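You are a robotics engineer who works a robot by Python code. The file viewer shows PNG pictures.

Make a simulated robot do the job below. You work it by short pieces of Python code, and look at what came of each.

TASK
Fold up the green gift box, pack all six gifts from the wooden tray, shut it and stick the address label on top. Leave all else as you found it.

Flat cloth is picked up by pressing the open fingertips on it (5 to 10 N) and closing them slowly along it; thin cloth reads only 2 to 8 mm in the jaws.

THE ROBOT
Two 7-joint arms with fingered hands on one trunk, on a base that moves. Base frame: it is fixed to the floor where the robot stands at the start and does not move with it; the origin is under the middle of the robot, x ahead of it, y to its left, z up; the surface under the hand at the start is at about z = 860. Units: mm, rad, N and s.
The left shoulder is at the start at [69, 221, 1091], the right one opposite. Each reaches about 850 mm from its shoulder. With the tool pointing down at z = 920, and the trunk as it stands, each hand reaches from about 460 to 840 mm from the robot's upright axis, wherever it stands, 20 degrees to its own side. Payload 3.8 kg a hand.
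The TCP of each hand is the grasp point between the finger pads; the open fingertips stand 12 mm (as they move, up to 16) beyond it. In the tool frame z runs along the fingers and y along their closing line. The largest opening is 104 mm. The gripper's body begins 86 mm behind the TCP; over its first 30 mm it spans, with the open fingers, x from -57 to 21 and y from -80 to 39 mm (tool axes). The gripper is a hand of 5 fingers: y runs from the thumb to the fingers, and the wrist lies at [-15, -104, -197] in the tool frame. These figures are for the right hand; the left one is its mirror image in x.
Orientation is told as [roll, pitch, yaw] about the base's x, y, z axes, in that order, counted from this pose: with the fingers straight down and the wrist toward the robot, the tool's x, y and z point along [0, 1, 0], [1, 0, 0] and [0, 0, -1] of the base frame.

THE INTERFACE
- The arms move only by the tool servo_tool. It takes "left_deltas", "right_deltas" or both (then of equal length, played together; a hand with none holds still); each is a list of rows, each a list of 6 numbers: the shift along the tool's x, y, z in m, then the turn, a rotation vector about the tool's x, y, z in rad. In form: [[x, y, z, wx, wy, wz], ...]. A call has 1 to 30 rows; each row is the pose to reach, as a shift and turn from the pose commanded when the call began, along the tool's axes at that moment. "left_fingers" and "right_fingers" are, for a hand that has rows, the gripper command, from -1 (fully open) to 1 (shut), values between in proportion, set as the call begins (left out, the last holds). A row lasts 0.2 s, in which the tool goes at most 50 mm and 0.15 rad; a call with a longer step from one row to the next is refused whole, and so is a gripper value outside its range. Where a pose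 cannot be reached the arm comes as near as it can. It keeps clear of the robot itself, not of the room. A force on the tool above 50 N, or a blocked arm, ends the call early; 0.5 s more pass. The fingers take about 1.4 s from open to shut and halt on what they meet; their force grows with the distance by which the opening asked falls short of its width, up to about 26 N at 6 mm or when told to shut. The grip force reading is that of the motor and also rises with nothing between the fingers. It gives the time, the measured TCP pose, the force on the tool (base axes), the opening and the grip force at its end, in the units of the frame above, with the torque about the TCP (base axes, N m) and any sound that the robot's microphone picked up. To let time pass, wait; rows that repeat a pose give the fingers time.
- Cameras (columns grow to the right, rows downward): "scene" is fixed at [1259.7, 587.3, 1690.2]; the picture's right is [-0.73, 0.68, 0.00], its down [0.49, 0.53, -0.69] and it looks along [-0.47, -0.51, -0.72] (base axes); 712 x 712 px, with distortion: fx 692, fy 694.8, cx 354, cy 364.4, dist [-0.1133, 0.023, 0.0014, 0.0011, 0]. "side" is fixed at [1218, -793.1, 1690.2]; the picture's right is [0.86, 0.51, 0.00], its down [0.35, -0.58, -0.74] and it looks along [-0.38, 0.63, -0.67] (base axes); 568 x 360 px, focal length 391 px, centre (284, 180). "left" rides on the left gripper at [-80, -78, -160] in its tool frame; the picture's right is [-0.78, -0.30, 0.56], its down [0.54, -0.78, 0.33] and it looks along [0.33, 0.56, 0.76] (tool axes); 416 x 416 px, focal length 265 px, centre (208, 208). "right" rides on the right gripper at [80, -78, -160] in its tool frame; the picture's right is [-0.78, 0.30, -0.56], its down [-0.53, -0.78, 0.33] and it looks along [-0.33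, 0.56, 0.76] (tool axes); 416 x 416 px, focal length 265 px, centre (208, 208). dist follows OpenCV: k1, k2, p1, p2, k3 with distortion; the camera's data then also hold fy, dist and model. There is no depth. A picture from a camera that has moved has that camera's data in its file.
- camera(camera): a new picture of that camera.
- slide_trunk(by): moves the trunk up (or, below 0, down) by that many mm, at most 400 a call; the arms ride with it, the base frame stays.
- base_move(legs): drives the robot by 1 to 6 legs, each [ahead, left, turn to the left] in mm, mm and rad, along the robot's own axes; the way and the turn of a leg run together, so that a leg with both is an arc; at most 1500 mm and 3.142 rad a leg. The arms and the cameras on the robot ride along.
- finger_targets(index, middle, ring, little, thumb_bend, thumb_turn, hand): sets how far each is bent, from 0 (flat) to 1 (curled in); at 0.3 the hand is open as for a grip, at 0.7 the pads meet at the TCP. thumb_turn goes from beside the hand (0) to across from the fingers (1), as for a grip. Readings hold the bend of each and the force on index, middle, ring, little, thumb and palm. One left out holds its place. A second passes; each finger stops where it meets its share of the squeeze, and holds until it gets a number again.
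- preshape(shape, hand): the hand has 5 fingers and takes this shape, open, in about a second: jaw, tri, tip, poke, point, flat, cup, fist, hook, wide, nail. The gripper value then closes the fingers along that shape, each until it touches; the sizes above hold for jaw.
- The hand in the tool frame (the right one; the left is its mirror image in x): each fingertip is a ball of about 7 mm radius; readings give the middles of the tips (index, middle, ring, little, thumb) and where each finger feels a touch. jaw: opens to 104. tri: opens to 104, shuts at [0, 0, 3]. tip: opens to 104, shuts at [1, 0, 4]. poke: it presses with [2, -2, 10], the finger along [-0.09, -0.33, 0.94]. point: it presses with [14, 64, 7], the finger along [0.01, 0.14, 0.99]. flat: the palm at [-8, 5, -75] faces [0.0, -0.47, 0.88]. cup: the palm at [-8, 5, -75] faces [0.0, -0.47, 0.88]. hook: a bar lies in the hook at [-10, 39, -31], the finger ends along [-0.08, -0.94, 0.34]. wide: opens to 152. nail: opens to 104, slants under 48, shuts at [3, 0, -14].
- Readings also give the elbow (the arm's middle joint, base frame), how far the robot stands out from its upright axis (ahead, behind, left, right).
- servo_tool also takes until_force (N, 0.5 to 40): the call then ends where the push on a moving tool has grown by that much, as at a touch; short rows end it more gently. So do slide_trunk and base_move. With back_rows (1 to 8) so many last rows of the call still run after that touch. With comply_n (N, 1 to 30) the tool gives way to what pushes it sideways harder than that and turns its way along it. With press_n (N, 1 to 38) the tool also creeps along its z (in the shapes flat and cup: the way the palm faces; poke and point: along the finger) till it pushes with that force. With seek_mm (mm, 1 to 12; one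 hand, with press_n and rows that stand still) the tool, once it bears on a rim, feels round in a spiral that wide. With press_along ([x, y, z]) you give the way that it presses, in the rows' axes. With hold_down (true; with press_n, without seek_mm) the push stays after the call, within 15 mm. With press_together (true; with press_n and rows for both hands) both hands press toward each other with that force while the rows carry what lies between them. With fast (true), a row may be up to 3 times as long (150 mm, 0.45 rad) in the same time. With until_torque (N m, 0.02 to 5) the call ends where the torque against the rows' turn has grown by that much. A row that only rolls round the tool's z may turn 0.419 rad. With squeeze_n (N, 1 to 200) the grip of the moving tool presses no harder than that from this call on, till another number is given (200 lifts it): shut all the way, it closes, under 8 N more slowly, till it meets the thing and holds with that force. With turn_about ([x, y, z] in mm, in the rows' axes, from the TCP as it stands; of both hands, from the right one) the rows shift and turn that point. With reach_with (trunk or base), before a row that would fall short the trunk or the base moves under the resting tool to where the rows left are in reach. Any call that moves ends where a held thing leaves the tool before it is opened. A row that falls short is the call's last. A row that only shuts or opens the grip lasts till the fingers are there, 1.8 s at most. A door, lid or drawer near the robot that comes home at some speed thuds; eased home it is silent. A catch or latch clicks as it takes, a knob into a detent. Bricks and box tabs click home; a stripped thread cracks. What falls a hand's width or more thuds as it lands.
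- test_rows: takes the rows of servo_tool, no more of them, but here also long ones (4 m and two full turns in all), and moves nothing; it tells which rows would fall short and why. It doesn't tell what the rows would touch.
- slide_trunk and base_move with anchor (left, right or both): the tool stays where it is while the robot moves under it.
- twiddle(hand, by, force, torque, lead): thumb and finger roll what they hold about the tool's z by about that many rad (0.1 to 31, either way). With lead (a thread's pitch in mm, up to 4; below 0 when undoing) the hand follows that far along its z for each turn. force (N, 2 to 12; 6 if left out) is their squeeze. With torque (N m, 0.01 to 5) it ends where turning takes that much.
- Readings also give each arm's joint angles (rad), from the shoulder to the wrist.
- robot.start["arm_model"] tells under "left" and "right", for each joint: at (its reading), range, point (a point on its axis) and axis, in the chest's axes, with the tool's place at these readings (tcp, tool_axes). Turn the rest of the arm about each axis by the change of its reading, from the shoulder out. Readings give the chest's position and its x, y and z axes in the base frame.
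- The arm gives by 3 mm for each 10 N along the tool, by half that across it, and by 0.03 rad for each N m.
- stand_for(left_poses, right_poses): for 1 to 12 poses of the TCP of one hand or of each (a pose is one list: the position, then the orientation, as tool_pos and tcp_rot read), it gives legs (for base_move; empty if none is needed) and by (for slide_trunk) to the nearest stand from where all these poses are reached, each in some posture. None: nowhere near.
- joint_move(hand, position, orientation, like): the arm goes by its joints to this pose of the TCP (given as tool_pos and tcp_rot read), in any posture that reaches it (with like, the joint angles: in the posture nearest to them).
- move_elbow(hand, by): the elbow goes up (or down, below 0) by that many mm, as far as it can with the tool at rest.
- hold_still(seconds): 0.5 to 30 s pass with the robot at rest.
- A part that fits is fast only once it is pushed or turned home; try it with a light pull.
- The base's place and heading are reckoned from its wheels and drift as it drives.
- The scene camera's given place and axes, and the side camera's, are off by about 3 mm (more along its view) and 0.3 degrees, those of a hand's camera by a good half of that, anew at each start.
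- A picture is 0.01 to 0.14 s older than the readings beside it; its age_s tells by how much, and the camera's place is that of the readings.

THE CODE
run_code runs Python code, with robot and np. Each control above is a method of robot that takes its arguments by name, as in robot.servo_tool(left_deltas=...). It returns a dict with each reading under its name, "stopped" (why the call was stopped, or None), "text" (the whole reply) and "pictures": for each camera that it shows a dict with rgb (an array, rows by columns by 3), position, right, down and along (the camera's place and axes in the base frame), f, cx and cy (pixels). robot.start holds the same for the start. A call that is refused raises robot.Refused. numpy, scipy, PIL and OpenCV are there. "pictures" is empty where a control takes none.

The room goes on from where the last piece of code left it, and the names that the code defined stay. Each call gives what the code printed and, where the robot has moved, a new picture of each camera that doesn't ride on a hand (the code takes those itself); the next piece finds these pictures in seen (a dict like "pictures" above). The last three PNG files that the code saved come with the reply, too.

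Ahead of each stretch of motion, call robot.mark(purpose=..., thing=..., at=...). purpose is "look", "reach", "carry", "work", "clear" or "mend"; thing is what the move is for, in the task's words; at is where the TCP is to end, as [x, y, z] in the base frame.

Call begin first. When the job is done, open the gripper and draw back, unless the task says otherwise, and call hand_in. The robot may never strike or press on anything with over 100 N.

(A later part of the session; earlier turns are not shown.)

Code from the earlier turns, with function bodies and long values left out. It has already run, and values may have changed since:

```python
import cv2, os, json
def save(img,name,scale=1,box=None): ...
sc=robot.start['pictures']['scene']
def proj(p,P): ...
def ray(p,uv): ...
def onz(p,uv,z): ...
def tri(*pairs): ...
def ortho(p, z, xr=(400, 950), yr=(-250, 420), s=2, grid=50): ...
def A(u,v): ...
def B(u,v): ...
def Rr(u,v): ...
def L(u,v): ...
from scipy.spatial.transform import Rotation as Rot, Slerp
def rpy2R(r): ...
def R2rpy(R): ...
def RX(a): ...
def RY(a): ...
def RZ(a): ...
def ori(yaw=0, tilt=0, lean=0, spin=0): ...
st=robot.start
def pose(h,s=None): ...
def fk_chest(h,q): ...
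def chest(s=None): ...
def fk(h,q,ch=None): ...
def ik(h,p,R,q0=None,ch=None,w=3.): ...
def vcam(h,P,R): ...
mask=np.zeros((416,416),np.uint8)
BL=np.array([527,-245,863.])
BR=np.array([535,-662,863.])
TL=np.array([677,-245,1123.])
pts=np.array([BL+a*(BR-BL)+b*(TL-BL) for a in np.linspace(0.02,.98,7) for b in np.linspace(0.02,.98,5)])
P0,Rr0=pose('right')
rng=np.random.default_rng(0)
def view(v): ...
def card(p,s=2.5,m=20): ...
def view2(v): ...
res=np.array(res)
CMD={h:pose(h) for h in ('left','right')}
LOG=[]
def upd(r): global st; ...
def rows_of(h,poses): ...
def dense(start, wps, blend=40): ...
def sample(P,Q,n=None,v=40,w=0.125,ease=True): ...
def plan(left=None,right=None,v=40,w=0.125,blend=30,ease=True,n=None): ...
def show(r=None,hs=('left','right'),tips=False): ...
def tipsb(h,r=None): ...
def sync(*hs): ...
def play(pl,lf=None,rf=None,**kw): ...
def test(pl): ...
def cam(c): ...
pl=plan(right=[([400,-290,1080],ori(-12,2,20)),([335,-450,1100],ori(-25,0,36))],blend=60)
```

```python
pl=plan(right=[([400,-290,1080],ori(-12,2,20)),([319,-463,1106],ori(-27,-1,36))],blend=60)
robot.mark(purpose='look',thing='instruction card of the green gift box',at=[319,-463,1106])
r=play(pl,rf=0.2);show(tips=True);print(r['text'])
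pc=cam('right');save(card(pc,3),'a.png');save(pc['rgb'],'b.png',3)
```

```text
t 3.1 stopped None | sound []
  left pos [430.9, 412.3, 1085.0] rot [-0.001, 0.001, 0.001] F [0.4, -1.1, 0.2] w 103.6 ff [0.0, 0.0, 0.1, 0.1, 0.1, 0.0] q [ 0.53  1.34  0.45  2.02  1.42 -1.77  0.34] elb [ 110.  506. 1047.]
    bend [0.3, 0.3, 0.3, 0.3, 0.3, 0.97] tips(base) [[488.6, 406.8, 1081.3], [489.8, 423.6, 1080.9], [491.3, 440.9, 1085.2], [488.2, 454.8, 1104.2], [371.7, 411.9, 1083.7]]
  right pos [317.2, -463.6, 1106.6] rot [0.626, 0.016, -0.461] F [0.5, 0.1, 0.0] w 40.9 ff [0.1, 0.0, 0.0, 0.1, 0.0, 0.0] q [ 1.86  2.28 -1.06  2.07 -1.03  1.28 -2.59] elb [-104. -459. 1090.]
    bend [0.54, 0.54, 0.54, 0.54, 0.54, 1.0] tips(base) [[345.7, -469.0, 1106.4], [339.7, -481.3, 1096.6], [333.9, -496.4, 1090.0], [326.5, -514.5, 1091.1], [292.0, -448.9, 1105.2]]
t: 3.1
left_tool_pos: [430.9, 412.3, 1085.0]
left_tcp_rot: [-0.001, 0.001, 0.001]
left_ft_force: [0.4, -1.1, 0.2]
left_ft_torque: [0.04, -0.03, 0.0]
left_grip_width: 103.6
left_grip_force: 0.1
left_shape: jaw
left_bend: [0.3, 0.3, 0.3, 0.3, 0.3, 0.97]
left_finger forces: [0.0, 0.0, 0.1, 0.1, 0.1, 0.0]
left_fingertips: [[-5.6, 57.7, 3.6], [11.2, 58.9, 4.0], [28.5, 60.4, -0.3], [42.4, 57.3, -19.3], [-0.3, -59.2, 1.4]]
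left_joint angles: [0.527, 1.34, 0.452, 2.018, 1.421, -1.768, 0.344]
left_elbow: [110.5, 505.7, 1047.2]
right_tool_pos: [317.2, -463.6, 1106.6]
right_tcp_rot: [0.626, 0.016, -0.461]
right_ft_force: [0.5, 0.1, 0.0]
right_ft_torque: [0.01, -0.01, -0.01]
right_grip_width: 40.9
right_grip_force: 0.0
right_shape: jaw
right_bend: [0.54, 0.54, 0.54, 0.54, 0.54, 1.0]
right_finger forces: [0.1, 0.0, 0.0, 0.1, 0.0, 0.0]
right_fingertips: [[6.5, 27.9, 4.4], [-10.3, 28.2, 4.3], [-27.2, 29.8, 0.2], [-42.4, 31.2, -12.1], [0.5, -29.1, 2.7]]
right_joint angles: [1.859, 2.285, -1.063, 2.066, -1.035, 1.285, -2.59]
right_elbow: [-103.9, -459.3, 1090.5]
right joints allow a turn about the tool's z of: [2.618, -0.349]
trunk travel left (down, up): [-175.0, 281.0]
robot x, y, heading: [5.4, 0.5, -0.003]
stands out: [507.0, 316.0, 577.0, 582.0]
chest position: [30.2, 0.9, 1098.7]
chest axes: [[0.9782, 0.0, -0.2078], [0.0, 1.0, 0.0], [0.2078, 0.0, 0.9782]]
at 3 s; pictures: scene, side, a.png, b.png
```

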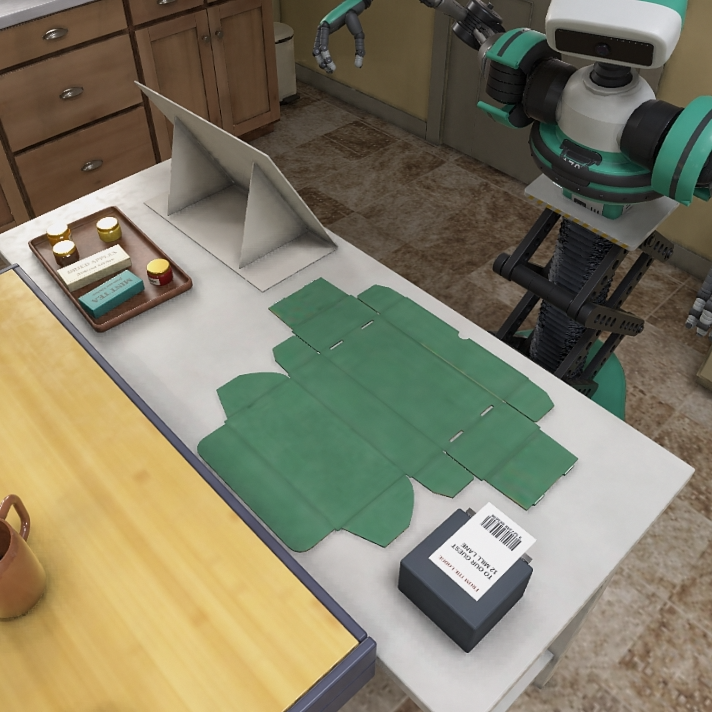

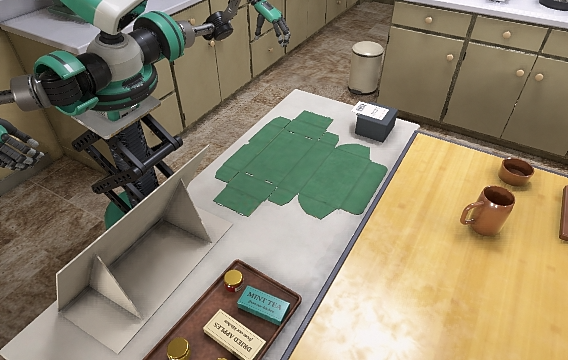

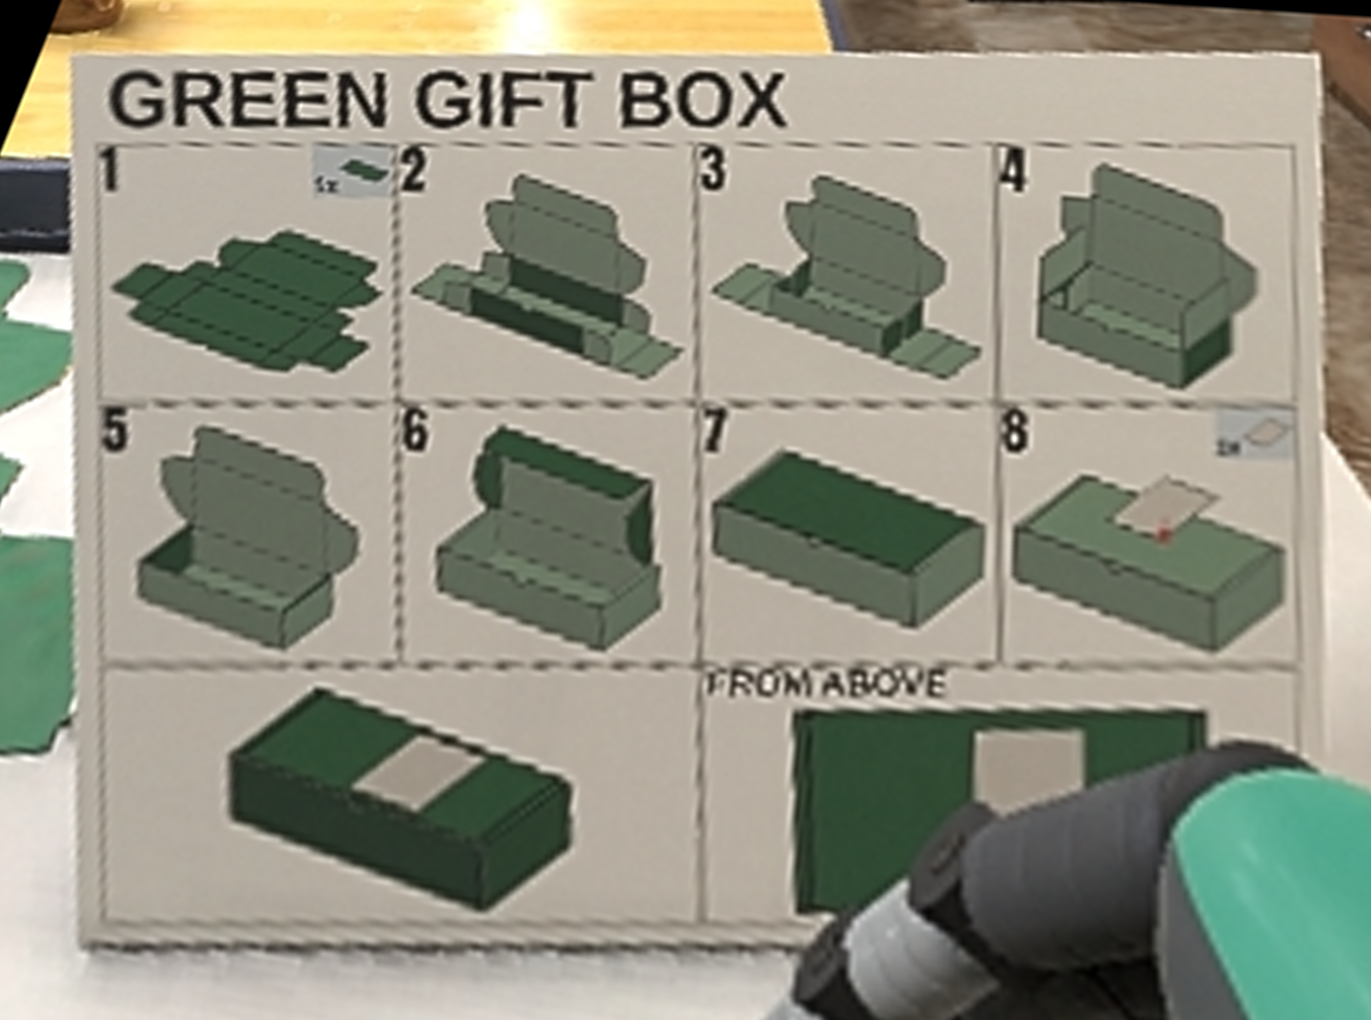

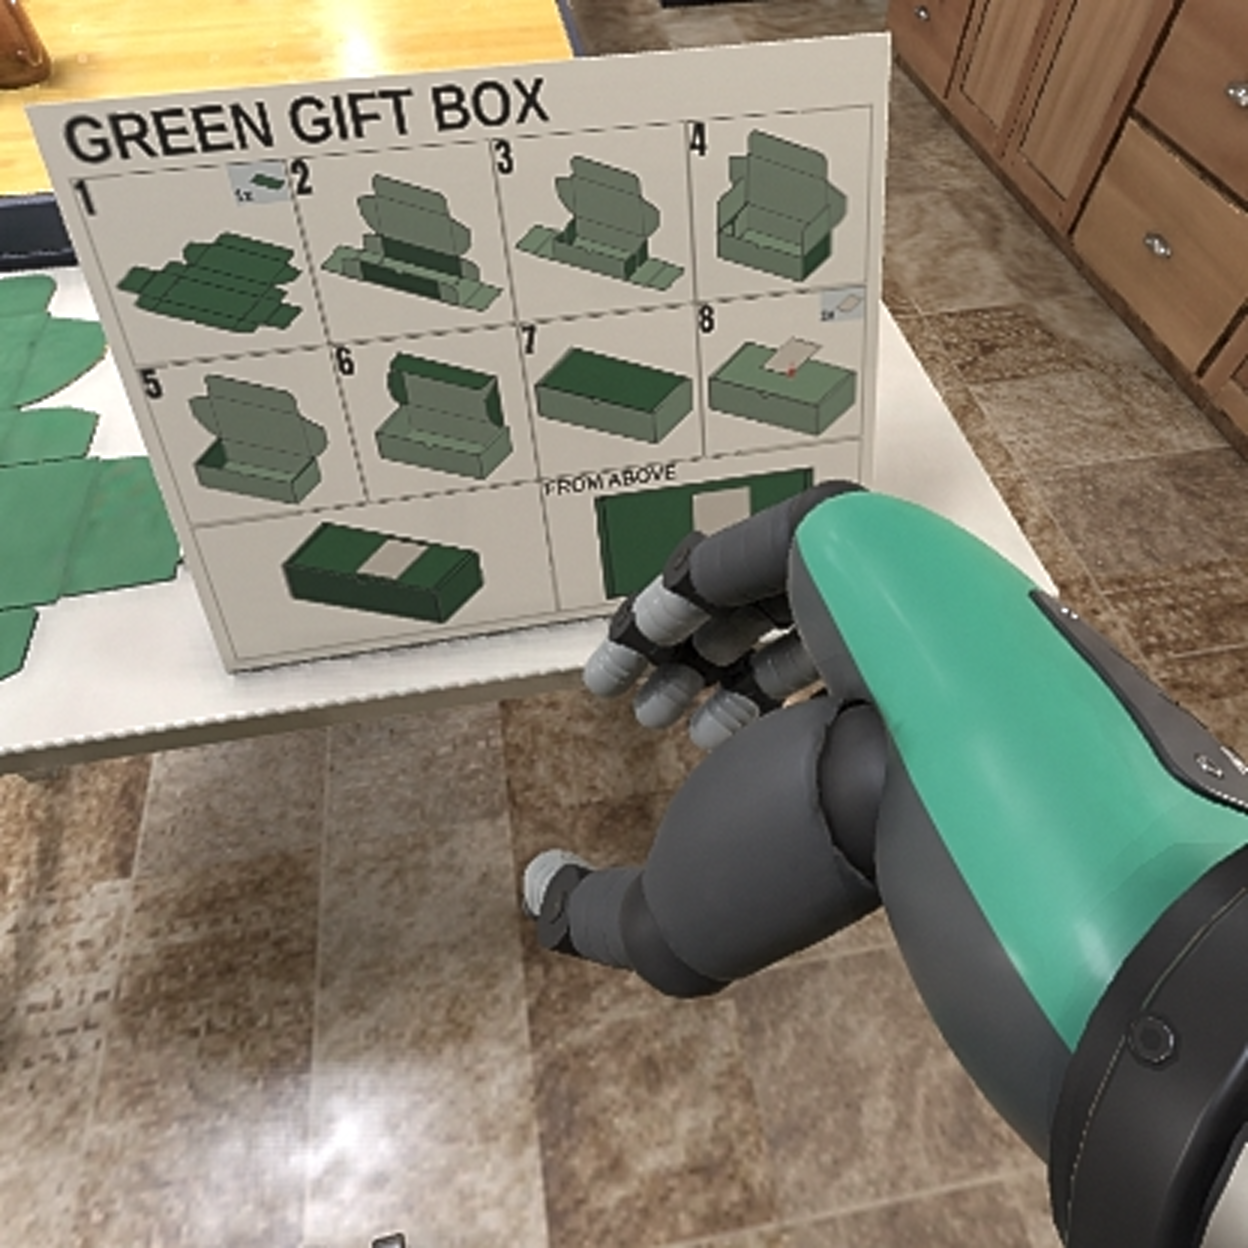

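```python
s1=seen['scene'];d1=seen['side']
def gam(im,g=0.7): return (255*(im/255.)**g).astype(np.uint8)
def crop(p,box,s,pts=None,g=0.75,col=(255,0,0)):
    im=np.ascontiguousarray(gam(cv2.resize(p['rgb'][box[1]:box[3],box[0]:box[2]],None,fx=s,fy=s,interpolation=cv2.INTER_CUBIC),g))
    if pts is not None:
        for uv in proj(p,pts):
            if not np.isnan(uv).any(): cv2.circle(im,(int((uv[0]-box[0]+.5)*s),int((uv[1]-box[1]+.5)*s)),3,col,-1)
    return im
save(crop(s1,(300,0,390,85),12,tipsb('right')),'a.png')
save(crop(pc,(160,150,310,345),6,tipsb('right')),'b.png')
save(np.hstack([crop(sc,(350,110,470,230),7,tipsb('right',robot.start)),crop(p_right,(140,150,300,360),4,tipsb('right',robot.start))]),'c.png')
```

```text
at 3 s; pictures: a.png, b.png, c.png
```

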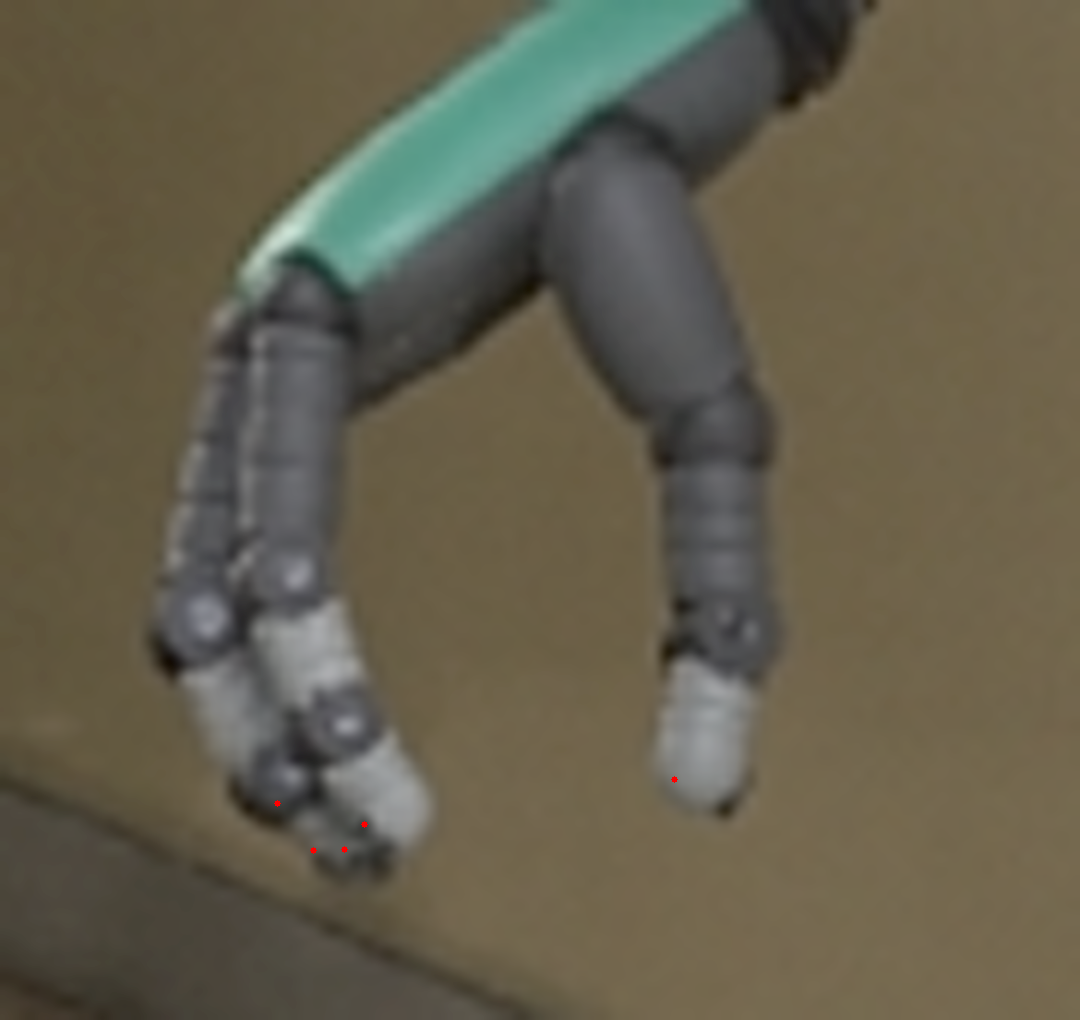

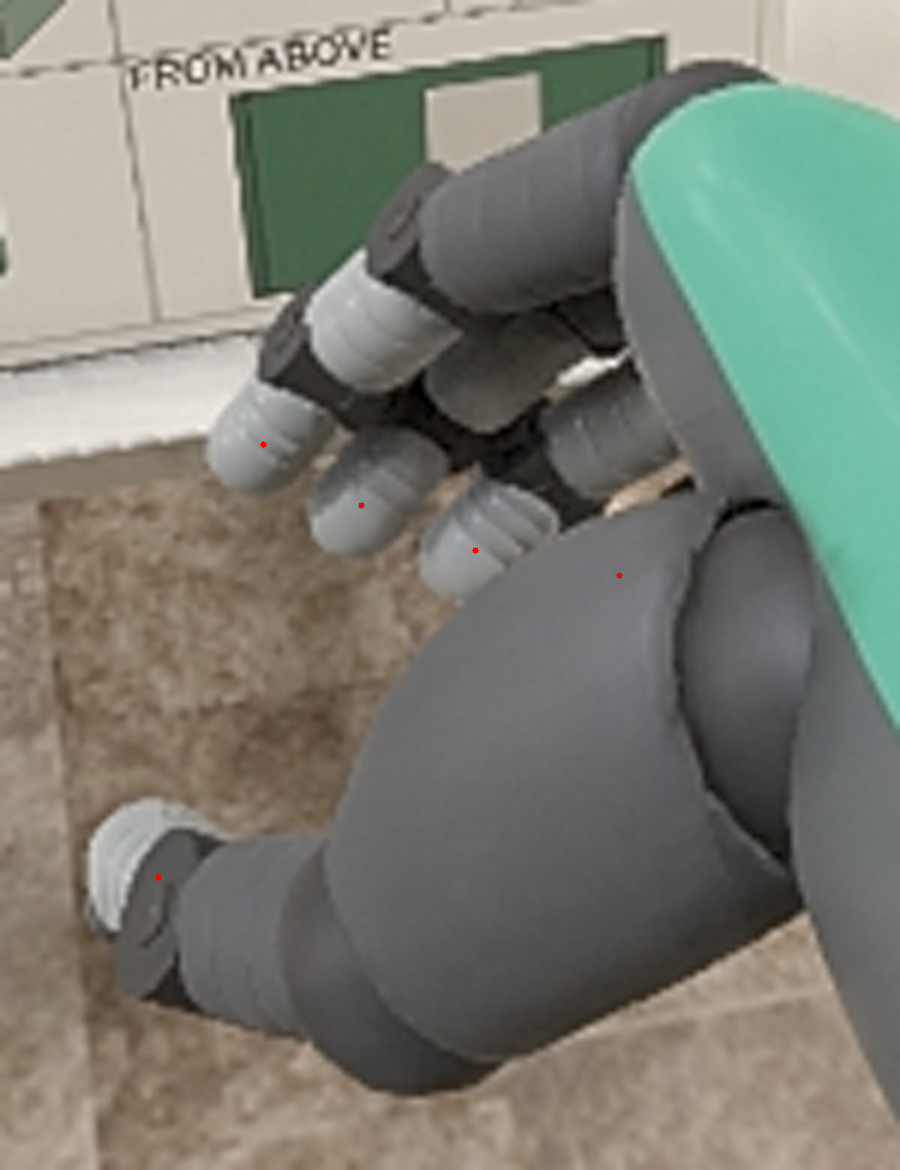

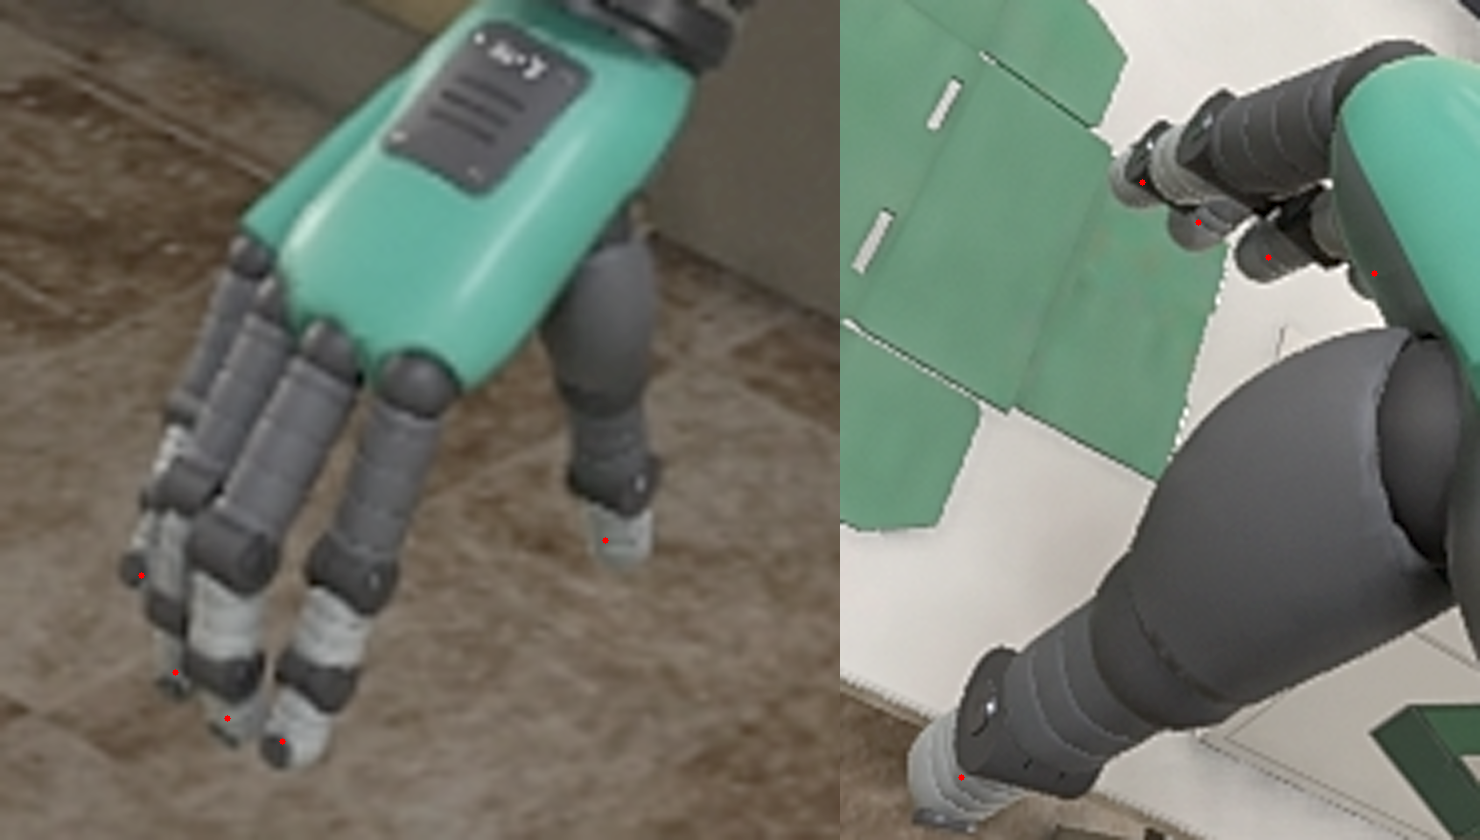

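```python
P,R=pose('right')
def totool(u,v,x):
    o,d=ray(s1,(300+(u-31)/12-.5,(v+17)/12-.5));o=R.T@(o-P);d=R.T@d
    return (o+d*(x-o[0])/d[0]).round(1)
print('view dir in tool',R.T@ray(s1,(335,50))[1])
for n,u,v,x in [('iK',305,305,14),('iPIP',295,572,11),('iDIP',345,722,8.5),('itip',395,805,6.5),('mPIP',205,617,-10),('mDIP',283,778,-10),('tb',610,170,8),('tM',715,425,4),('tIP',738,627,2),('ttip',705,765,0.5),('tnail',728,808,0.5),('web',545,280,5),('wr',800,30,-8)]:
    print(n,totool(u,v,x))
def tt(a,b):
    X,e=tri((s1,(300+(a[0]-31)/12-.5,(a[1]+17)/12-.5)),(pc,(160+b[0]/6-.5,150+b[1]/6-.5)));return (R.T@(X-P)).round(1),e
print('iPIP side',tt((295,572),(402,220)),'iDIP side',tt((345,722),(283,342)),'tIP side',tt((738,627),(158,915)))
```

```text
view dir in tool [-0.94 -0.23 -0.23]
iK [ 14.   29.8 -78.5]
iPIP [ 11.   39.  -35.7]
iDIP [  8.5  34.5 -10.5]
itip [ 6.5 28.   3.9]
mPIP [-10.   51.2 -35.4]
mDIP [-10.   42.7  -6.8]
tb [  8.  -28.5 -96.3]
tM [  4.  -40.1 -52.7]
tIP [  2.  -38.5 -19. ]
ttip [  0.5 -28.8   3. ]
tnail [  0.5 -31.5  10.7]
web [  5.  -14.6 -80.2]
wr [  -8.   -70.9 -120.7]
iPIP side (array([ 17. ,  40. , -33.9]), [0.5, 0.5]) iDIP side (array([14.4, 35.1, -8.6]), [0.9, 0.9]) tIP side (array([  8.6, -37.4, -17.2]), [0.8, 0.8])
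at 3 s; pictures: none, as the robot has not moved
```

```python
def chq(dx,dy,dz):
    c,C=chest();return c+np.array([dx,dy,dz]),C
keys={'Rdrag0':('right',[790,30,875],ori(15,0)),'Rdrag1':('right',[661,100,875],ori(15,0)),'Rbase':('right',[545,70,875],ori(15,0)),
'Lfront':('left',[440,255,880],ori(-20,40)),'LT1':('left',[540,255,1030],ori(-20,0)),'Lover':('left',[535,255,925],ori(-20,0)),
'Llid':('left',[800,255,1040],ori(-10,15)),'Llid2':('left',[480,255,1090],ori(-10,25)),
'Lears':('left',[547,340,905],ori(0,0,-50)),'Rears':('right',[547,-32,905],ori(0,0,50)),
'Lside':('left',[510,410,890],ori(-50,45)),'Lroll':('left',[547,300,950],ori(-90,55)),'Lpinch':('left',[547,290,890],ori(-90,0)),
'Rside':('right',[510,-100,890],ori(50,45)),'Rroll':('right',[547,8,950],ori(90,55)),'Rpinch':('right',[547,18,890],ori(90,0))}
seeds={'left':[st['left_joint angles'],[0.8,0.8,0.,1.8,1.5,-1.2,0.3]],'right':[st['right_joint angles'],robot.start['right_joint angles'],[0.8,0.8,0.,1.8,-1.8,1.2,-2.2]]}
for d in [(40,150,0),(60,150,100),(90,150,150)]:
    print(d)
    for k,(h,p,R) in keys.items():
        b=max((ik(h,np.array(p,float),R,q0,chq(*d)) for q0 in seeds[h]),key=lambda r:r[3]-r[1]-100*r[2])
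        pt=fk(h,b[0],chq(*d))[2]
        print('  ',k,b[0],'err',round(b[1]),'marg',round(b[3],2),'elb',pt[3].round(),'wr',pt[5].round())
def pl6(p,R): return list(map(float,np.r_[p,R2rpy(R)]))
r=robot.stand_for(left_poses=[pl6(p,R) for h,p,R in keys.values() if h=='left'],right_poses=[pl6(p,R) for h,p,R in keys.values() if h=='right'])
print(r['text'])
save(crop(s1,(470,150,712,440),4),'a.png');save(crop(d1,(60,80,200,240),7),'b.png')
```

```text
(40, 150, 0)
   Rdrag0 [ 1.75  0.36 -1.58  0.87 -1.77  0.92 -2.83] err 0 marg 0.15 elb [ 393. -146. 1083.] wr [ 693.  -11. 1072.]
   Rdrag1 [ 1.72  0.58 -1.54  1.61 -2.11  1.12 -2.26] err 0 marg 0.71 elb [ 369. -207. 1075.] wr [ 564.   59. 1072.]
   Rbase [ 1.45  0.85 -1.28  2.13 -2.27  1.35 -2.14] err 0 marg 0.35 elb [ 315. -270. 1030.] wr [ 448.   28. 1072.]
   Lfront [ 0.21  1.22 -0.84  2.48 -0.95 -0.73  1.75] err 47 marg 0.0 elb [129. 639. 970.] wr [278. 355. 896.]
   LT1 [ 1.39  0.66 -0.69  2.06  1.06 -1.8   0.67] err 0 marg 0.18 elb [ 341.  537. 1019.] wr [ 447.  305. 1227.]
   Lover [ 1.    0.66 -0.63  2.18  0.8  -1.69  0.61] err 0 marg 0.29 elb [298. 538. 939.] wr [ 442.  305. 1122.]
   Llid [ 1.66  0.35 -0.95  1.09  0.8  -1.18  0.43] err 0 marg 0.72 elb [ 392.  449. 1074.] wr [ 653.  296. 1204.]
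   Llid2 [ 1.36  0.7  -0.58  2.48  0.79 -1.89  0.96] err 4 marg 0.0 elb [ 332.  548. 1017.] wr [ 314.  298. 1231.]
   Lears [ 0.29  0.68  0.12  2.09  1.27 -1.19  0.62] err 0 marg 0.4 elb [156. 557. 868.] wr [ 443.  501. 1020.]
   Rears [ 0.28  0.78  0.06  2.1  -1.83  1.1  -2.47] err 0 marg 0.39 elb [ 154. -276.  886.] wr [ 443. -193. 1020.]
   Lside [ 0.08  0.36  0.51  2.06  1.67 -1.28 -0.99] err 0 marg 0.43 elb [ 99. 488. 821.] wr [384. 583. 956.]
   Lroll [ 0.67  0.45  0.01  1.52  2.05 -1.58 -1.15] err 0 marg 0.39 elb [252. 500. 868.] wr [562. 522. 978.]
   Lpinch [ 1.02  0.65 -0.53  1.7   1.51 -1.67 -0.82] err 0 marg 0.31 elb [302. 536. 943.] wr [ 562.  395. 1087.]
   Rside [ 0.36  1.79 -0.71  2.07 -2.49 -0.6  -2.46] err 0 marg 0.35 elb [ 124. -359. 1138.] wr [ 384. -273.  956.]
   Rroll [ 1.94  1.06 -2.11  1.53 -2.83 -1.19 -2.02] err 0 marg 0.0 elb [ 274. -313. 1102.] wr [ 562. -213.  978.]
   Rpinch [ 2.56  0.78 -2.54  2.19 -1.83  0.33 -2.97] err 45 marg 0.0 elb [ 283. -264. 1227.] wr [ 443.  -32. 1057.]
(60, 150, 100)
   Rdrag0 [ 1.59  0.4  -1.61  0.95 -1.9   0.77 -2.72] err 0 marg 0.25 elb [ 404. -157. 1137.] wr [ 693.  -11. 1072.]
   Rdrag1 [ 1.5   0.59 -1.55  1.63 -2.34  1.03 -2.17] err 0 marg 0.5 elb [ 378. -209. 1119.] wr [ 564.   58. 1072.]
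   Rbase [ 1.38  0.87 -1.52  2.13 -2.51  1.17 -1.99] err 0 marg 0.32 elb [ 324. -274. 1109.] wr [ 448.   28. 1072.]
   Lfront [-0.62  0.3  -0.2   2.48  0.03 -0.27  0.02] err 0 marg 0.0 elb [-58. 453. 980.] wr [251. 340. 964.]
   LT1 [ 1.    0.68 -0.62  2.23  0.82 -1.71  0.64] err 0 marg 0.25 elb [ 315.  542. 1040.] wr [ 447.  305. 1227.]
   Lover [ 0.69  0.7  -0.64  2.23  0.58 -1.49  0.58] err 0 marg 0.25 elb [259. 546. 993.] wr [ 442.  305. 1122.]
   Llid [ 1.34  0.38 -0.81  1.3   0.58 -1.15  0.47] err 0 marg 0.75 elb [ 391.  460. 1091.] wr [ 653.  296. 1204.]
   Llid2 [ 0.96  0.47 -0.55  2.48  0.42 -1.98  0.73] err 33 marg 0.0 elb [ 330.  491. 1013.] wr [ 359.  276. 1261.]
   Lears [ 0.07  0.57  0.12  2.03  1.25 -1.04  0.38] err 0 marg 0.46 elb [123. 533. 946.] wr [ 443.  501. 1020.]
   Rears [ 0.05  0.81 -0.01  2.04 -1.79  0.82 -2.67] err 0 marg 0.31 elb [ 127. -283.  988.] wr [ 443. -193. 1020.]
   Lside [-0.03  0.21  0.51  1.91  1.67 -1.32 -1.3 ] err 0 marg 0.57 elb [ 88. 447. 910.] wr [384. 583. 956.]
   Lroll [ 0.51  0.44 -0.02  1.44  2.04 -1.61 -1.39] err 0 marg 0.37 elb [235. 496. 947.] wr [562. 522. 977.]
   Lpinch [ 0.79  0.68 -0.55  1.74  1.41 -1.51 -0.95] err 0 marg 0.47 elb [ 280.  543. 1006.] wr [ 562.  395. 1087.]
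   Rside [ 1.18  1.57 -1.71  1.93 -2.57 -0.65 -2.63] err 0 marg 0.27 elb [ 151. -362. 1170.] wr [ 384. -273.  956.]
   Rroll [ 1.69  1.01 -2.08  1.45 -2.83 -1.22 -2.22] err 0 marg 0.0 elb [ 303. -305. 1160.] wr [ 562. -213.  978.]
   Rpinch [ 2.28  0.78 -2.54  2.1  -2.03  0.24 -2.97] err 35 marg 0.0 elb [ 333. -263. 1275.] wr [ 467.  -43. 1070.]
(90, 150, 150)
   Rdrag0 [ 1.49  0.47 -1.6   1.08 -2.07  0.73 -2.58] err 0 marg 0.39 elb [ 421. -175. 1161.] wr [ 693.  -11. 1072.]
   Rdrag1 [ 1.37  0.62 -1.55  1.69 -2.49  1.01 -2.1 ] err 0 marg 0.34 elb [ 393. -215. 1139.] wr [ 564.   58. 1072.]
   Rbase [ 1.22  0.88 -1.54  2.15 -2.69  1.15 -1.93] err 0 marg 0.14 elb [ 337. -276. 1131.] wr [ 448.   28. 1072.]
   Lfront [-0.72  0.25 -0.19  2.36  0.49 -0.07 -0.5 ] err 0 marg 0.13 elb [ -52.  439. 1048.] wr [251. 340. 964.]
   LT1 [ 0.8   0.73 -0.62  2.35  0.7  -1.64  0.66] err 0 marg 0.13 elb [ 307.  554. 1064.] wr [ 447.  305. 1227.]
   Lover [ 0.49  0.72 -0.64  2.28  0.44 -1.39  0.59] err 0 marg 0.2 elb [ 247.  552. 1026.] wr [ 442.  305. 1122.]
   Llid [ 1.14  0.4  -0.72  1.47  0.46 -1.16  0.49] err 0 marg 0.77 elb [ 394.  468. 1094.] wr [ 653.  296. 1204.]
   Llid2 [ 0.94  0.52 -0.75  2.48  0.33 -1.98  0.85] err 52 marg 0.0 elb [ 351.  499. 1058.] wr [ 384.  247. 1268.]
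   Lears [-0.08  0.52  0.14  2.02  1.27 -0.97  0.24] err 0 marg 0.46 elb [115. 520. 991.] wr [ 443.  501. 1020.]
   Rears [-0.09  0.94 -0.09  2.03 -1.69  0.59 -2.77] err 0 marg 0.2 elb [ 136. -304. 1065.] wr [ 443. -193. 1020.]
   Lside [-0.21  0.33  0.42  1.85  1.87 -1.16 -1.51] err 0 marg 0.63 elb [ 73. 478. 981.] wr [384. 583. 956.]
   Lroll [ 0.38  0.41  0.01  1.45  2.02 -1.63 -1.5 ] err 0 marg 0.35 elb [234. 490. 983.] wr [562. 522. 977.]
   Lpinch [ 0.64  0.73 -0.56  1.8   1.38 -1.4  -0.98] err 0 marg 0.58 elb [ 278.  555. 1044.] wr [ 562.  395. 1087.]
   Rside [-0.01  1.48 -0.64  1.87 -2.6  -0.71 -2.73] err 0 marg 0.24 elb [ 173. -360. 1193.] wr [ 384. -273.  956.]
   Rroll [ 1.57  1.02 -2.09  1.46 -2.83 -1.23 -2.34] err 0 marg 0.0 elb [ 328. -305. 1190.] wr [ 562. -213.  978.]
   Rpinch [ 2.15  0.8  -2.54  2.09 -2.14  0.21 -2.97] err 29 marg 0.0 elb [ 370. -267. 1296.] wr [ 484.  -51. 1075.]
legs: [[150.0, 300.0, 0.0]]
by: 100.0
at 3 s; pictures: scene, side, a.png, b.png
```

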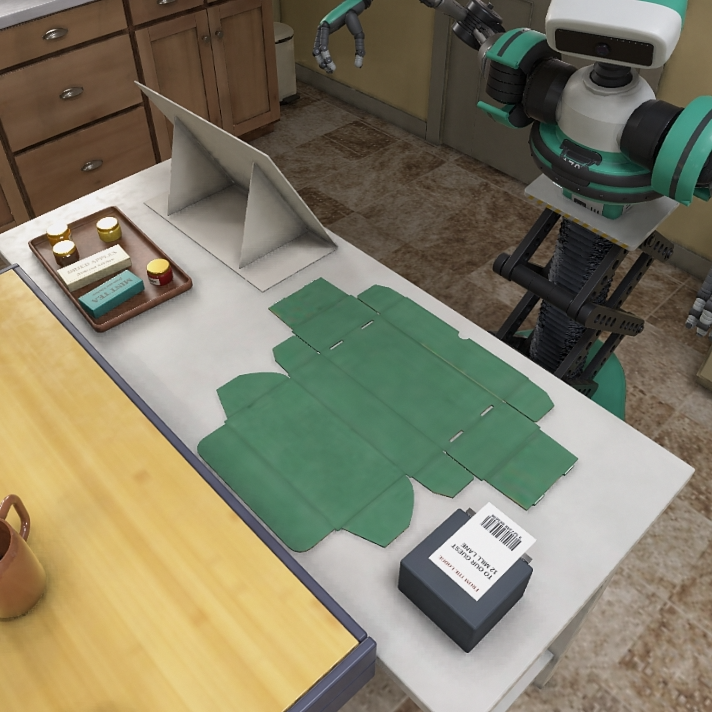

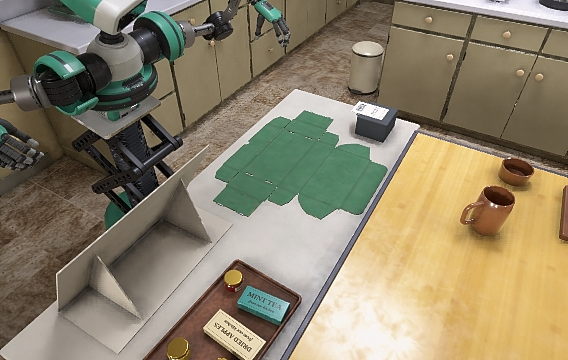

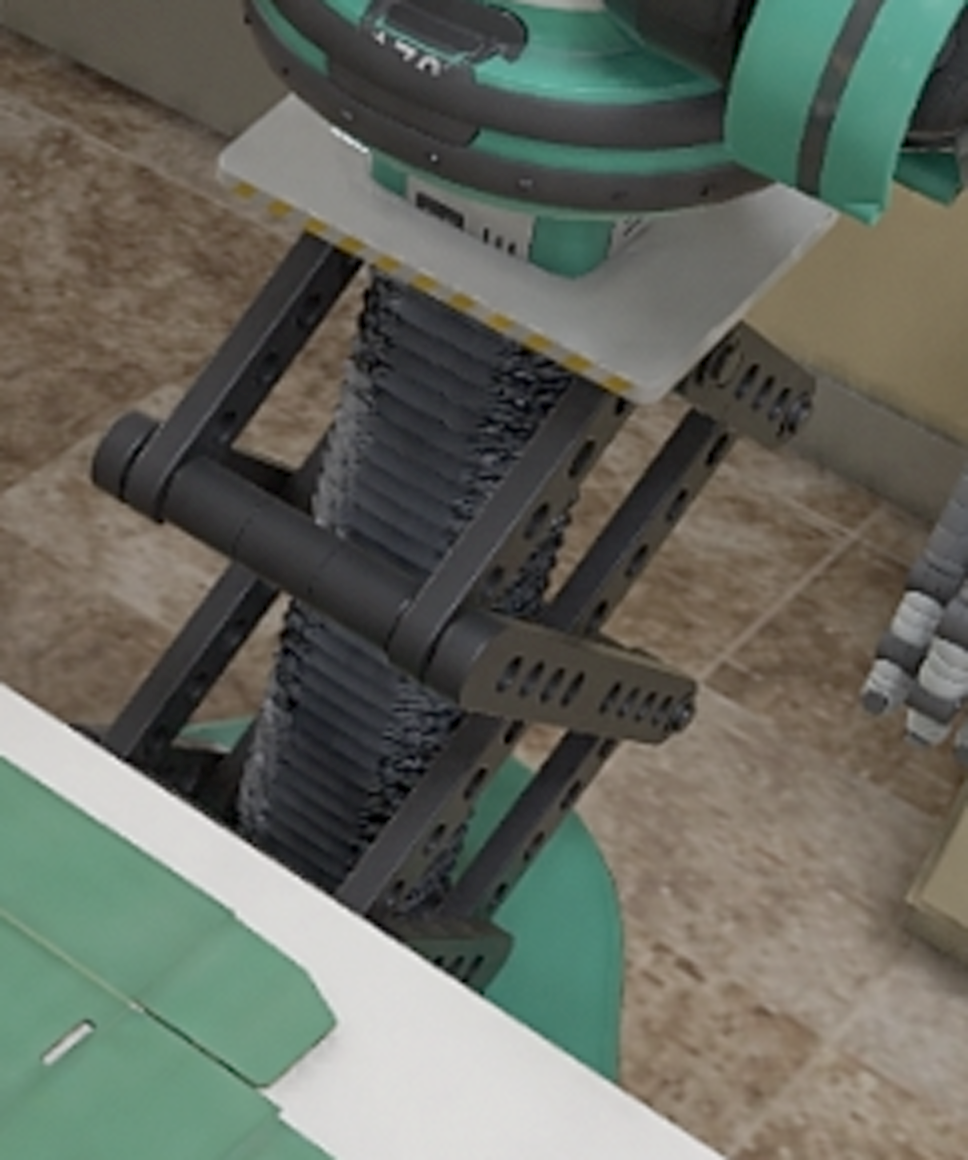

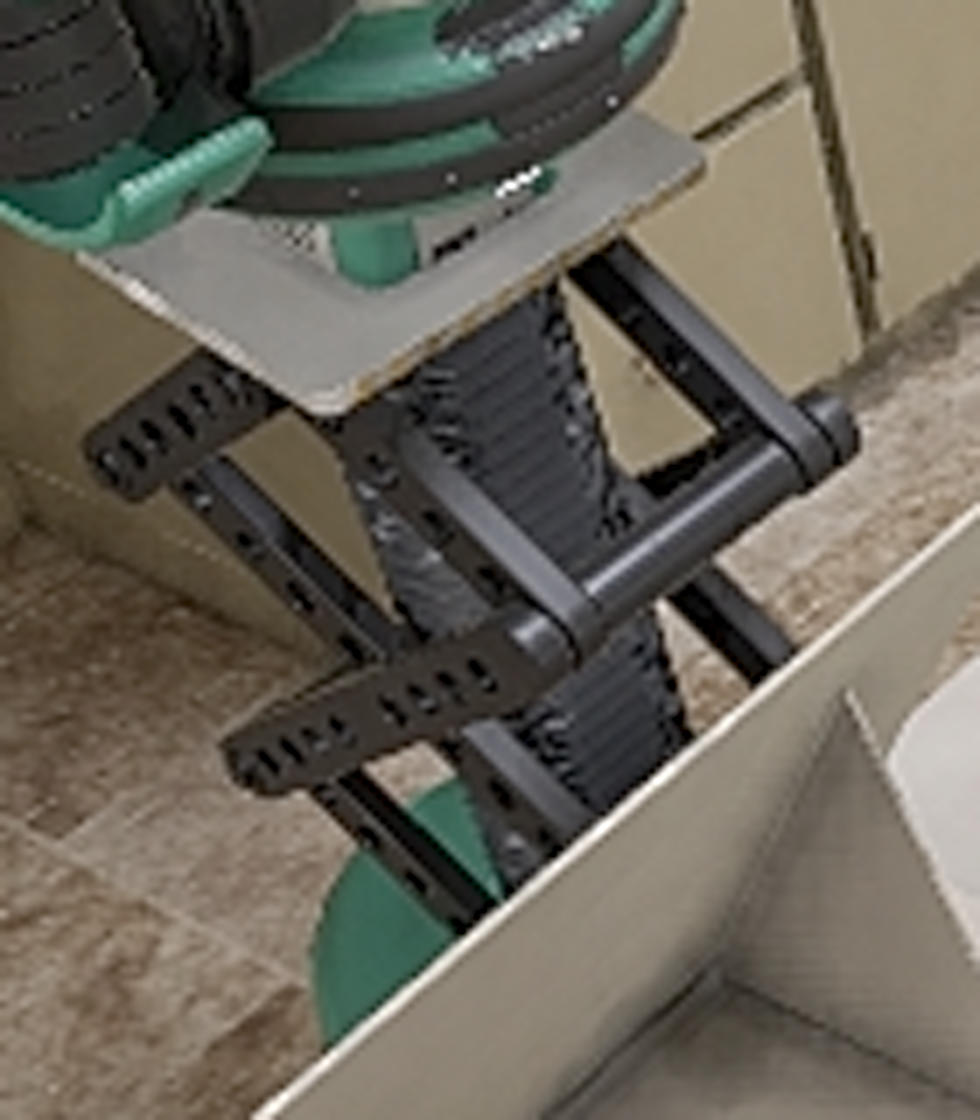

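```python
print('knee',tri((s1,(497.5,265)),(d1,(137.9,171.4))),'plate',tri((s1,(525,191.5)),(d1,(106.5,139))))
d=(25,150,90)
ch=chq(*d)
q_now=np.array(st['right_joint angles'])
for tgt,o in [([560,10,1010],ori(15,15)),([500,-20,1060],ori(15,15)),([640,15,980],ori(10,20))]:
  for q0 in ([1.3,0.7,-1.2,1.8,0.7,-1.3,0.9],[0.9,0.7,-0.7,1.8,0.8,-1.4,0.6]):
    q1,e,ea,m=ik('right',np.array(tgt,float),o,q0,ch)
    T=np.array([fk('right',q_now+(q1-q_now)*t,ch)[0] for t in np.linspace(0,1,11)])
    a,b=T[0],T[-1];u=(b-a)/np.linalg.norm(b-a);dev=np.linalg.norm((T-a)-np.outer((T-a)@u,u),axis=1)
    print(tgt,q1,round(e),round(m,2),'elb',fk('right',q1,ch)[2][3].round(),'maxdev',dev.max().round());print(T.round().tolist())
for k,(h,p,R) in {'Rdrag0':('right',[783,15,875],ori(10,20)),'Rdrag1':('right',[655,85,875],ori(10,-15)),'Lfront':('left',[435,265,875],ori(-35,35))}.items():
    b=ik(h,np.array(p,float),R,[1.2,0.6,-1.0,1.6,0.7,-1.2,0.7] if h=='right' else st['left_joint angles'],ch);pt=fk(h,b[0],ch)[2]
    print(k,b[0],round(b[1]),round(b[3],2),pt[3].round(),pt[5].round())
```

```text
knee (array([ 157.1, -111.6,  702.9]), [1.1, 1.1]) plate (array([  65.4, -135. ,  843.2]), [5.3, 5.3])
[560, 10, 1010] [ 1.28  1.08 -1.07  2.24  0.74 -1.15  0.92] 0 0.24 elb [ 241. -316. 1117.] maxdev 273.0
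[[342.0, -314.0, 1198.0], [407.0, -247.0, 1246.0], [454.0, -194.0, 1297.0], [493.0, -162.0, 1339.0], [533.0, -150.0, 1361.0], [574.0, -148.0, 1351.0], [612.0, -142.0, 1308.0], [636.0, -122.0, 1240.0], [637.0, -87.0, 1158.0], [611.0, -40.0, 1078.0], [560.0, 10.0, 1010.0]]
[560, 10, 1010] [ 0.85  0.86 -0.58  2.24  0.64 -1.34  0.67] 0 0.24 elb [ 236. -280. 1032.] maxdev 299.0
[[342.0, -314.0, 1198.0], [414.0, -241.0, 1251.0], [464.0, -176.0, 1305.0], [502.0, -132.0, 1351.0], [539.0, -114.0, 1377.0], [580.0, -113.0, 1372.0], [618.0, -115.0, 1331.0], [643.0, -106.0, 1258.0], [644.0, -80.0, 1168.0], [615.0, -39.0, 1081.0], [560.0, 10.0, 1010.0]]
[500, -20, 1060] [ 1.37  1.33 -0.99  2.45  0.96 -1.16  0.93] 0 0.03 elb [ 187. -348. 1158.] maxdev 272.0
[[342.0, -314.0, 1198.0], [400.0, -242.0, 1251.0], [438.0, -187.0, 1307.0], [467.0, -155.0, 1356.0], [498.0, -146.0, 1383.0], [532.0, -147.0, 1378.0], [564.0, -145.0, 1341.0], [584.0, -129.0, 1277.0], [581.0, -99.0, 1200.0], [552.0, -60.0, 1124.0], [500.0, -20.0, 1060.0]]
[500, -20, 1060] [ 0.77  1.02 -0.34  2.45  0.84 -1.43  0.7 ] 0 0.03 elb [ 203. -314. 1058.] maxdev 305.0
[[342.0, -314.0, 1198.0], [409.0, -233.0, 1257.0], [451.0, -161.0, 1317.0], [480.0, -115.0, 1369.0], [509.0, -97.0, 1401.0], [542.0, -99.0, 1400.0], [575.0, -105.0, 1362.0], [595.0, -102.0, 1293.0], [590.0, -83.0, 1208.0], [557.0, -53.0, 1126.0], [500.0, -20.0, 1060.0]]
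[640, 15, 980] [ 1.25  0.9  -1.12  1.98  0.52 -1.05  0.96] 0 0.5 elb [ 275. -283. 1090.] maxdev 270.0
[[342.0, -314.0, 1198.0], [412.0, -256.0, 1243.0], [467.0, -209.0, 1291.0], [515.0, -180.0, 1329.0], [562.0, -168.0, 1347.0], [610.0, -164.0, 1335.0], [654.0, -156.0, 1291.0], [685.0, -135.0, 1222.0], [695.0, -97.0, 1139.0], [680.0, -45.0, 1054.0], [640.0, 15.0, 980.0]]
[640, 15, 980] [ 0.9   0.71 -0.68  1.98  0.42 -1.18  0.68] 0 0.5 elb [ 260. -246. 1014.] maxdev 296.0
[[342.0, -314.0, 1198.0], [417.0, -250.0, 1248.0], [474.0, -192.0, 1299.0], [521.0, -152.0, 1342.0], [565.0, -134.0, 1366.0], [612.0, -131.0, 1361.0], [656.0, -131.0, 1321.0], [690.0, -121.0, 1249.0], [701.0, -93.0, 1156.0], [685.0, -45.0, 1062.0], [640.0, 15.0, 980.0]]
Rdrag0 [ 1.19  0.46 -1.03  1.15  0.49 -0.67  0.63] 0 0.83 [ 329. -178. 1042.] [ 623.  -29. 1025.]
Rdrag1 [ 1.29  0.34 -1.06  1.25  0.82 -1.39  0.58] 0 0.59 [ 352. -143. 1061.] [ 609.   62. 1093.]
Lfront [-0.37  0.64 -0.09  2.42  0.66 -0.43 -0.21] 0 0.07 [-10. 545. 968.] [281. 391. 977.]
at 3 s; pictures: none, as the robot has not moved
```

```python
robot.mark(purpose='reach',thing='green gift box',at=[783,15,875])
r=upd(robot.base_move(legs=[[25,150,0]]));print(r['stopped'],r['robot x, y, heading'])
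r=upd(robot.slide_trunk(by=90));print(r['stopped'],r['chest position'],r['chest axes']);sync();show()
tgt=np.array([590,30,1040.]);o=ori(12,18)
q1,e,ea,m=ik('right',tgt,o,[1.3,0.9,-1.1,2.0,0.6,-1.1,0.9]);print(q1,e,m)
try:
    r=upd(robot.joint_move(hand='right',position=list(map(float,tgt)),orientation=list(map(float,R2rpy(o))),like=list(map(float,q1))));sync();show(tips=True)
except robot.Refused as e: print('refused',e)
```

```text
None [27.4, 151.9, -0.003]
None [24.6, 152.1, 1192.5] [[0.995, -0.0035, -0.0994], [0.0036, 1.0, 0.0], [0.0994, -0.0004, 0.9951]]
t 6.9 stopped None | sound []
  left pos [457.2, 562.4, 1174.3] rot [0.0, 0.007, -0.004] F [0.9, -0.4, -0.6] w 103.6 ff [0.0, 0.0, 0.0, 0.1, 0.1, 0.1] q [ 0.63  1.38  0.14  1.94  1.41 -1.67  0.34] elb [ 118.  661. 1158.]
  right pos [342.1, -312.4, 1196.1] rot [0.627, 0.02, -0.459] F [0.4, 0.6, 0.9] w 40.9 ff [0.0, 0.0, 0.0, 0.0, 0.0, 0.0] q [ 1.56  2.26 -1.02  2.04 -0.99  1.14 -2.62] elb [-101. -309. 1221.]
[ 1.28  0.9  -1.11  2.04  0.69 -1.17  0.92] 3.0384663986902444e-05 0.4456417637013175
t 11.0 stopped None | sound []
  left pos [458.4, 562.4, 1175.7] rot [0.0, 0.006, -0.006] F [0.5, 0.1, 0.5] w 103.6 ff [0.1, 0.0, 0.0, 0.0, 0.1, 0.0] q [ 0.63  1.38  0.15  1.94  1.41 -1.67  0.34] elb [ 117.  661. 1158.]
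    bend [0.3, 0.3, 0.3, 0.3, 0.3, 0.97] tips(base) [[516.0, 556.5, 1171.8], [517.3, 573.2, 1171.3], [519.0, 590.5, 1175.6], [516.1, 604.5, 1194.7], [399.2, 562.5, 1174.7]]
  right pos [589.4, 29.8, 1040.1] rot [0.001, -0.319, 0.207] F [-0.5, -0.3, 1.0] w 41.0 ff [0.0, 0.0, 0.0, 0.1, 0.1, 0.0] q [ 1.22  0.88 -1.05  2.04  0.66 -1.19  0.89] elb [ 252. -282. 1114.]
    bend [0.54, 0.54, 0.54, 0.54, 0.54, 1.0] tips(base) [[615.9, 41.4, 1044.7], [619.0, 25.5, 1044.9], [622.8, 9.0, 1049.2], [623.4, -6.4, 1061.3], [563.1, 24.8, 1028.4]]
at 11 s; pictures: scene, side
```

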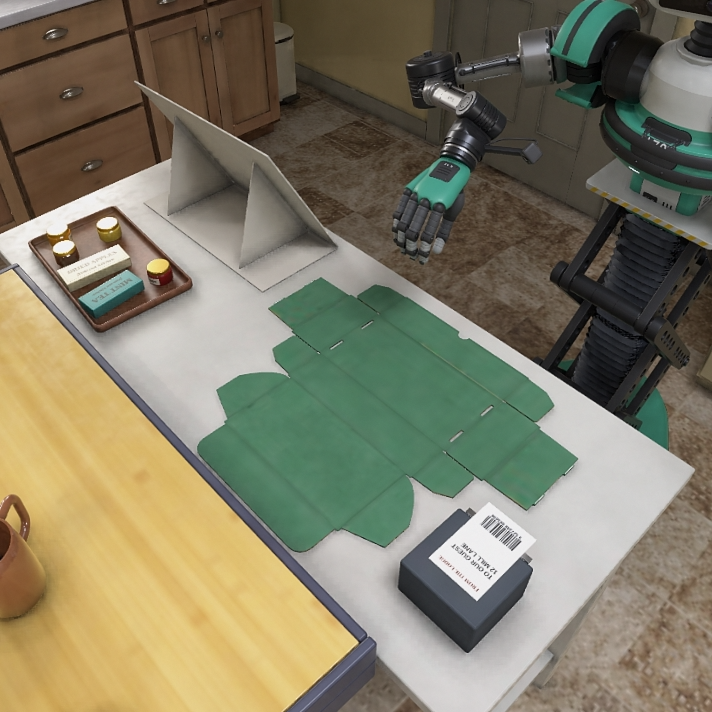

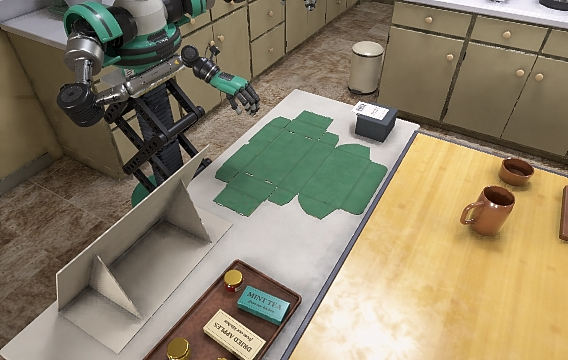

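```python
pr2=cam('right');pl2=cam('left');s2=seen['scene'];d2=seen['side'];st2=dict(st)
save(ortho(pr2,863,xr=(470,1040),yr=(-220,400),s=2),'a.png')
save(np.hstack([crop(s2,(385,150,485,275),7,tipsb('right')),crop(d2,(205,60,275,122),14,tipsb('right'))[:875] if False else cv2.resize(crop(d2,(205,60,275,122),14,tipsb('right')),(988,875))]),'b.png')
save(np.hstack([pl2['rgb'],pr2['rgb']]),'c.png',2)
```

```text
at 11 s; pictures: a.png, b.png, c.png
```

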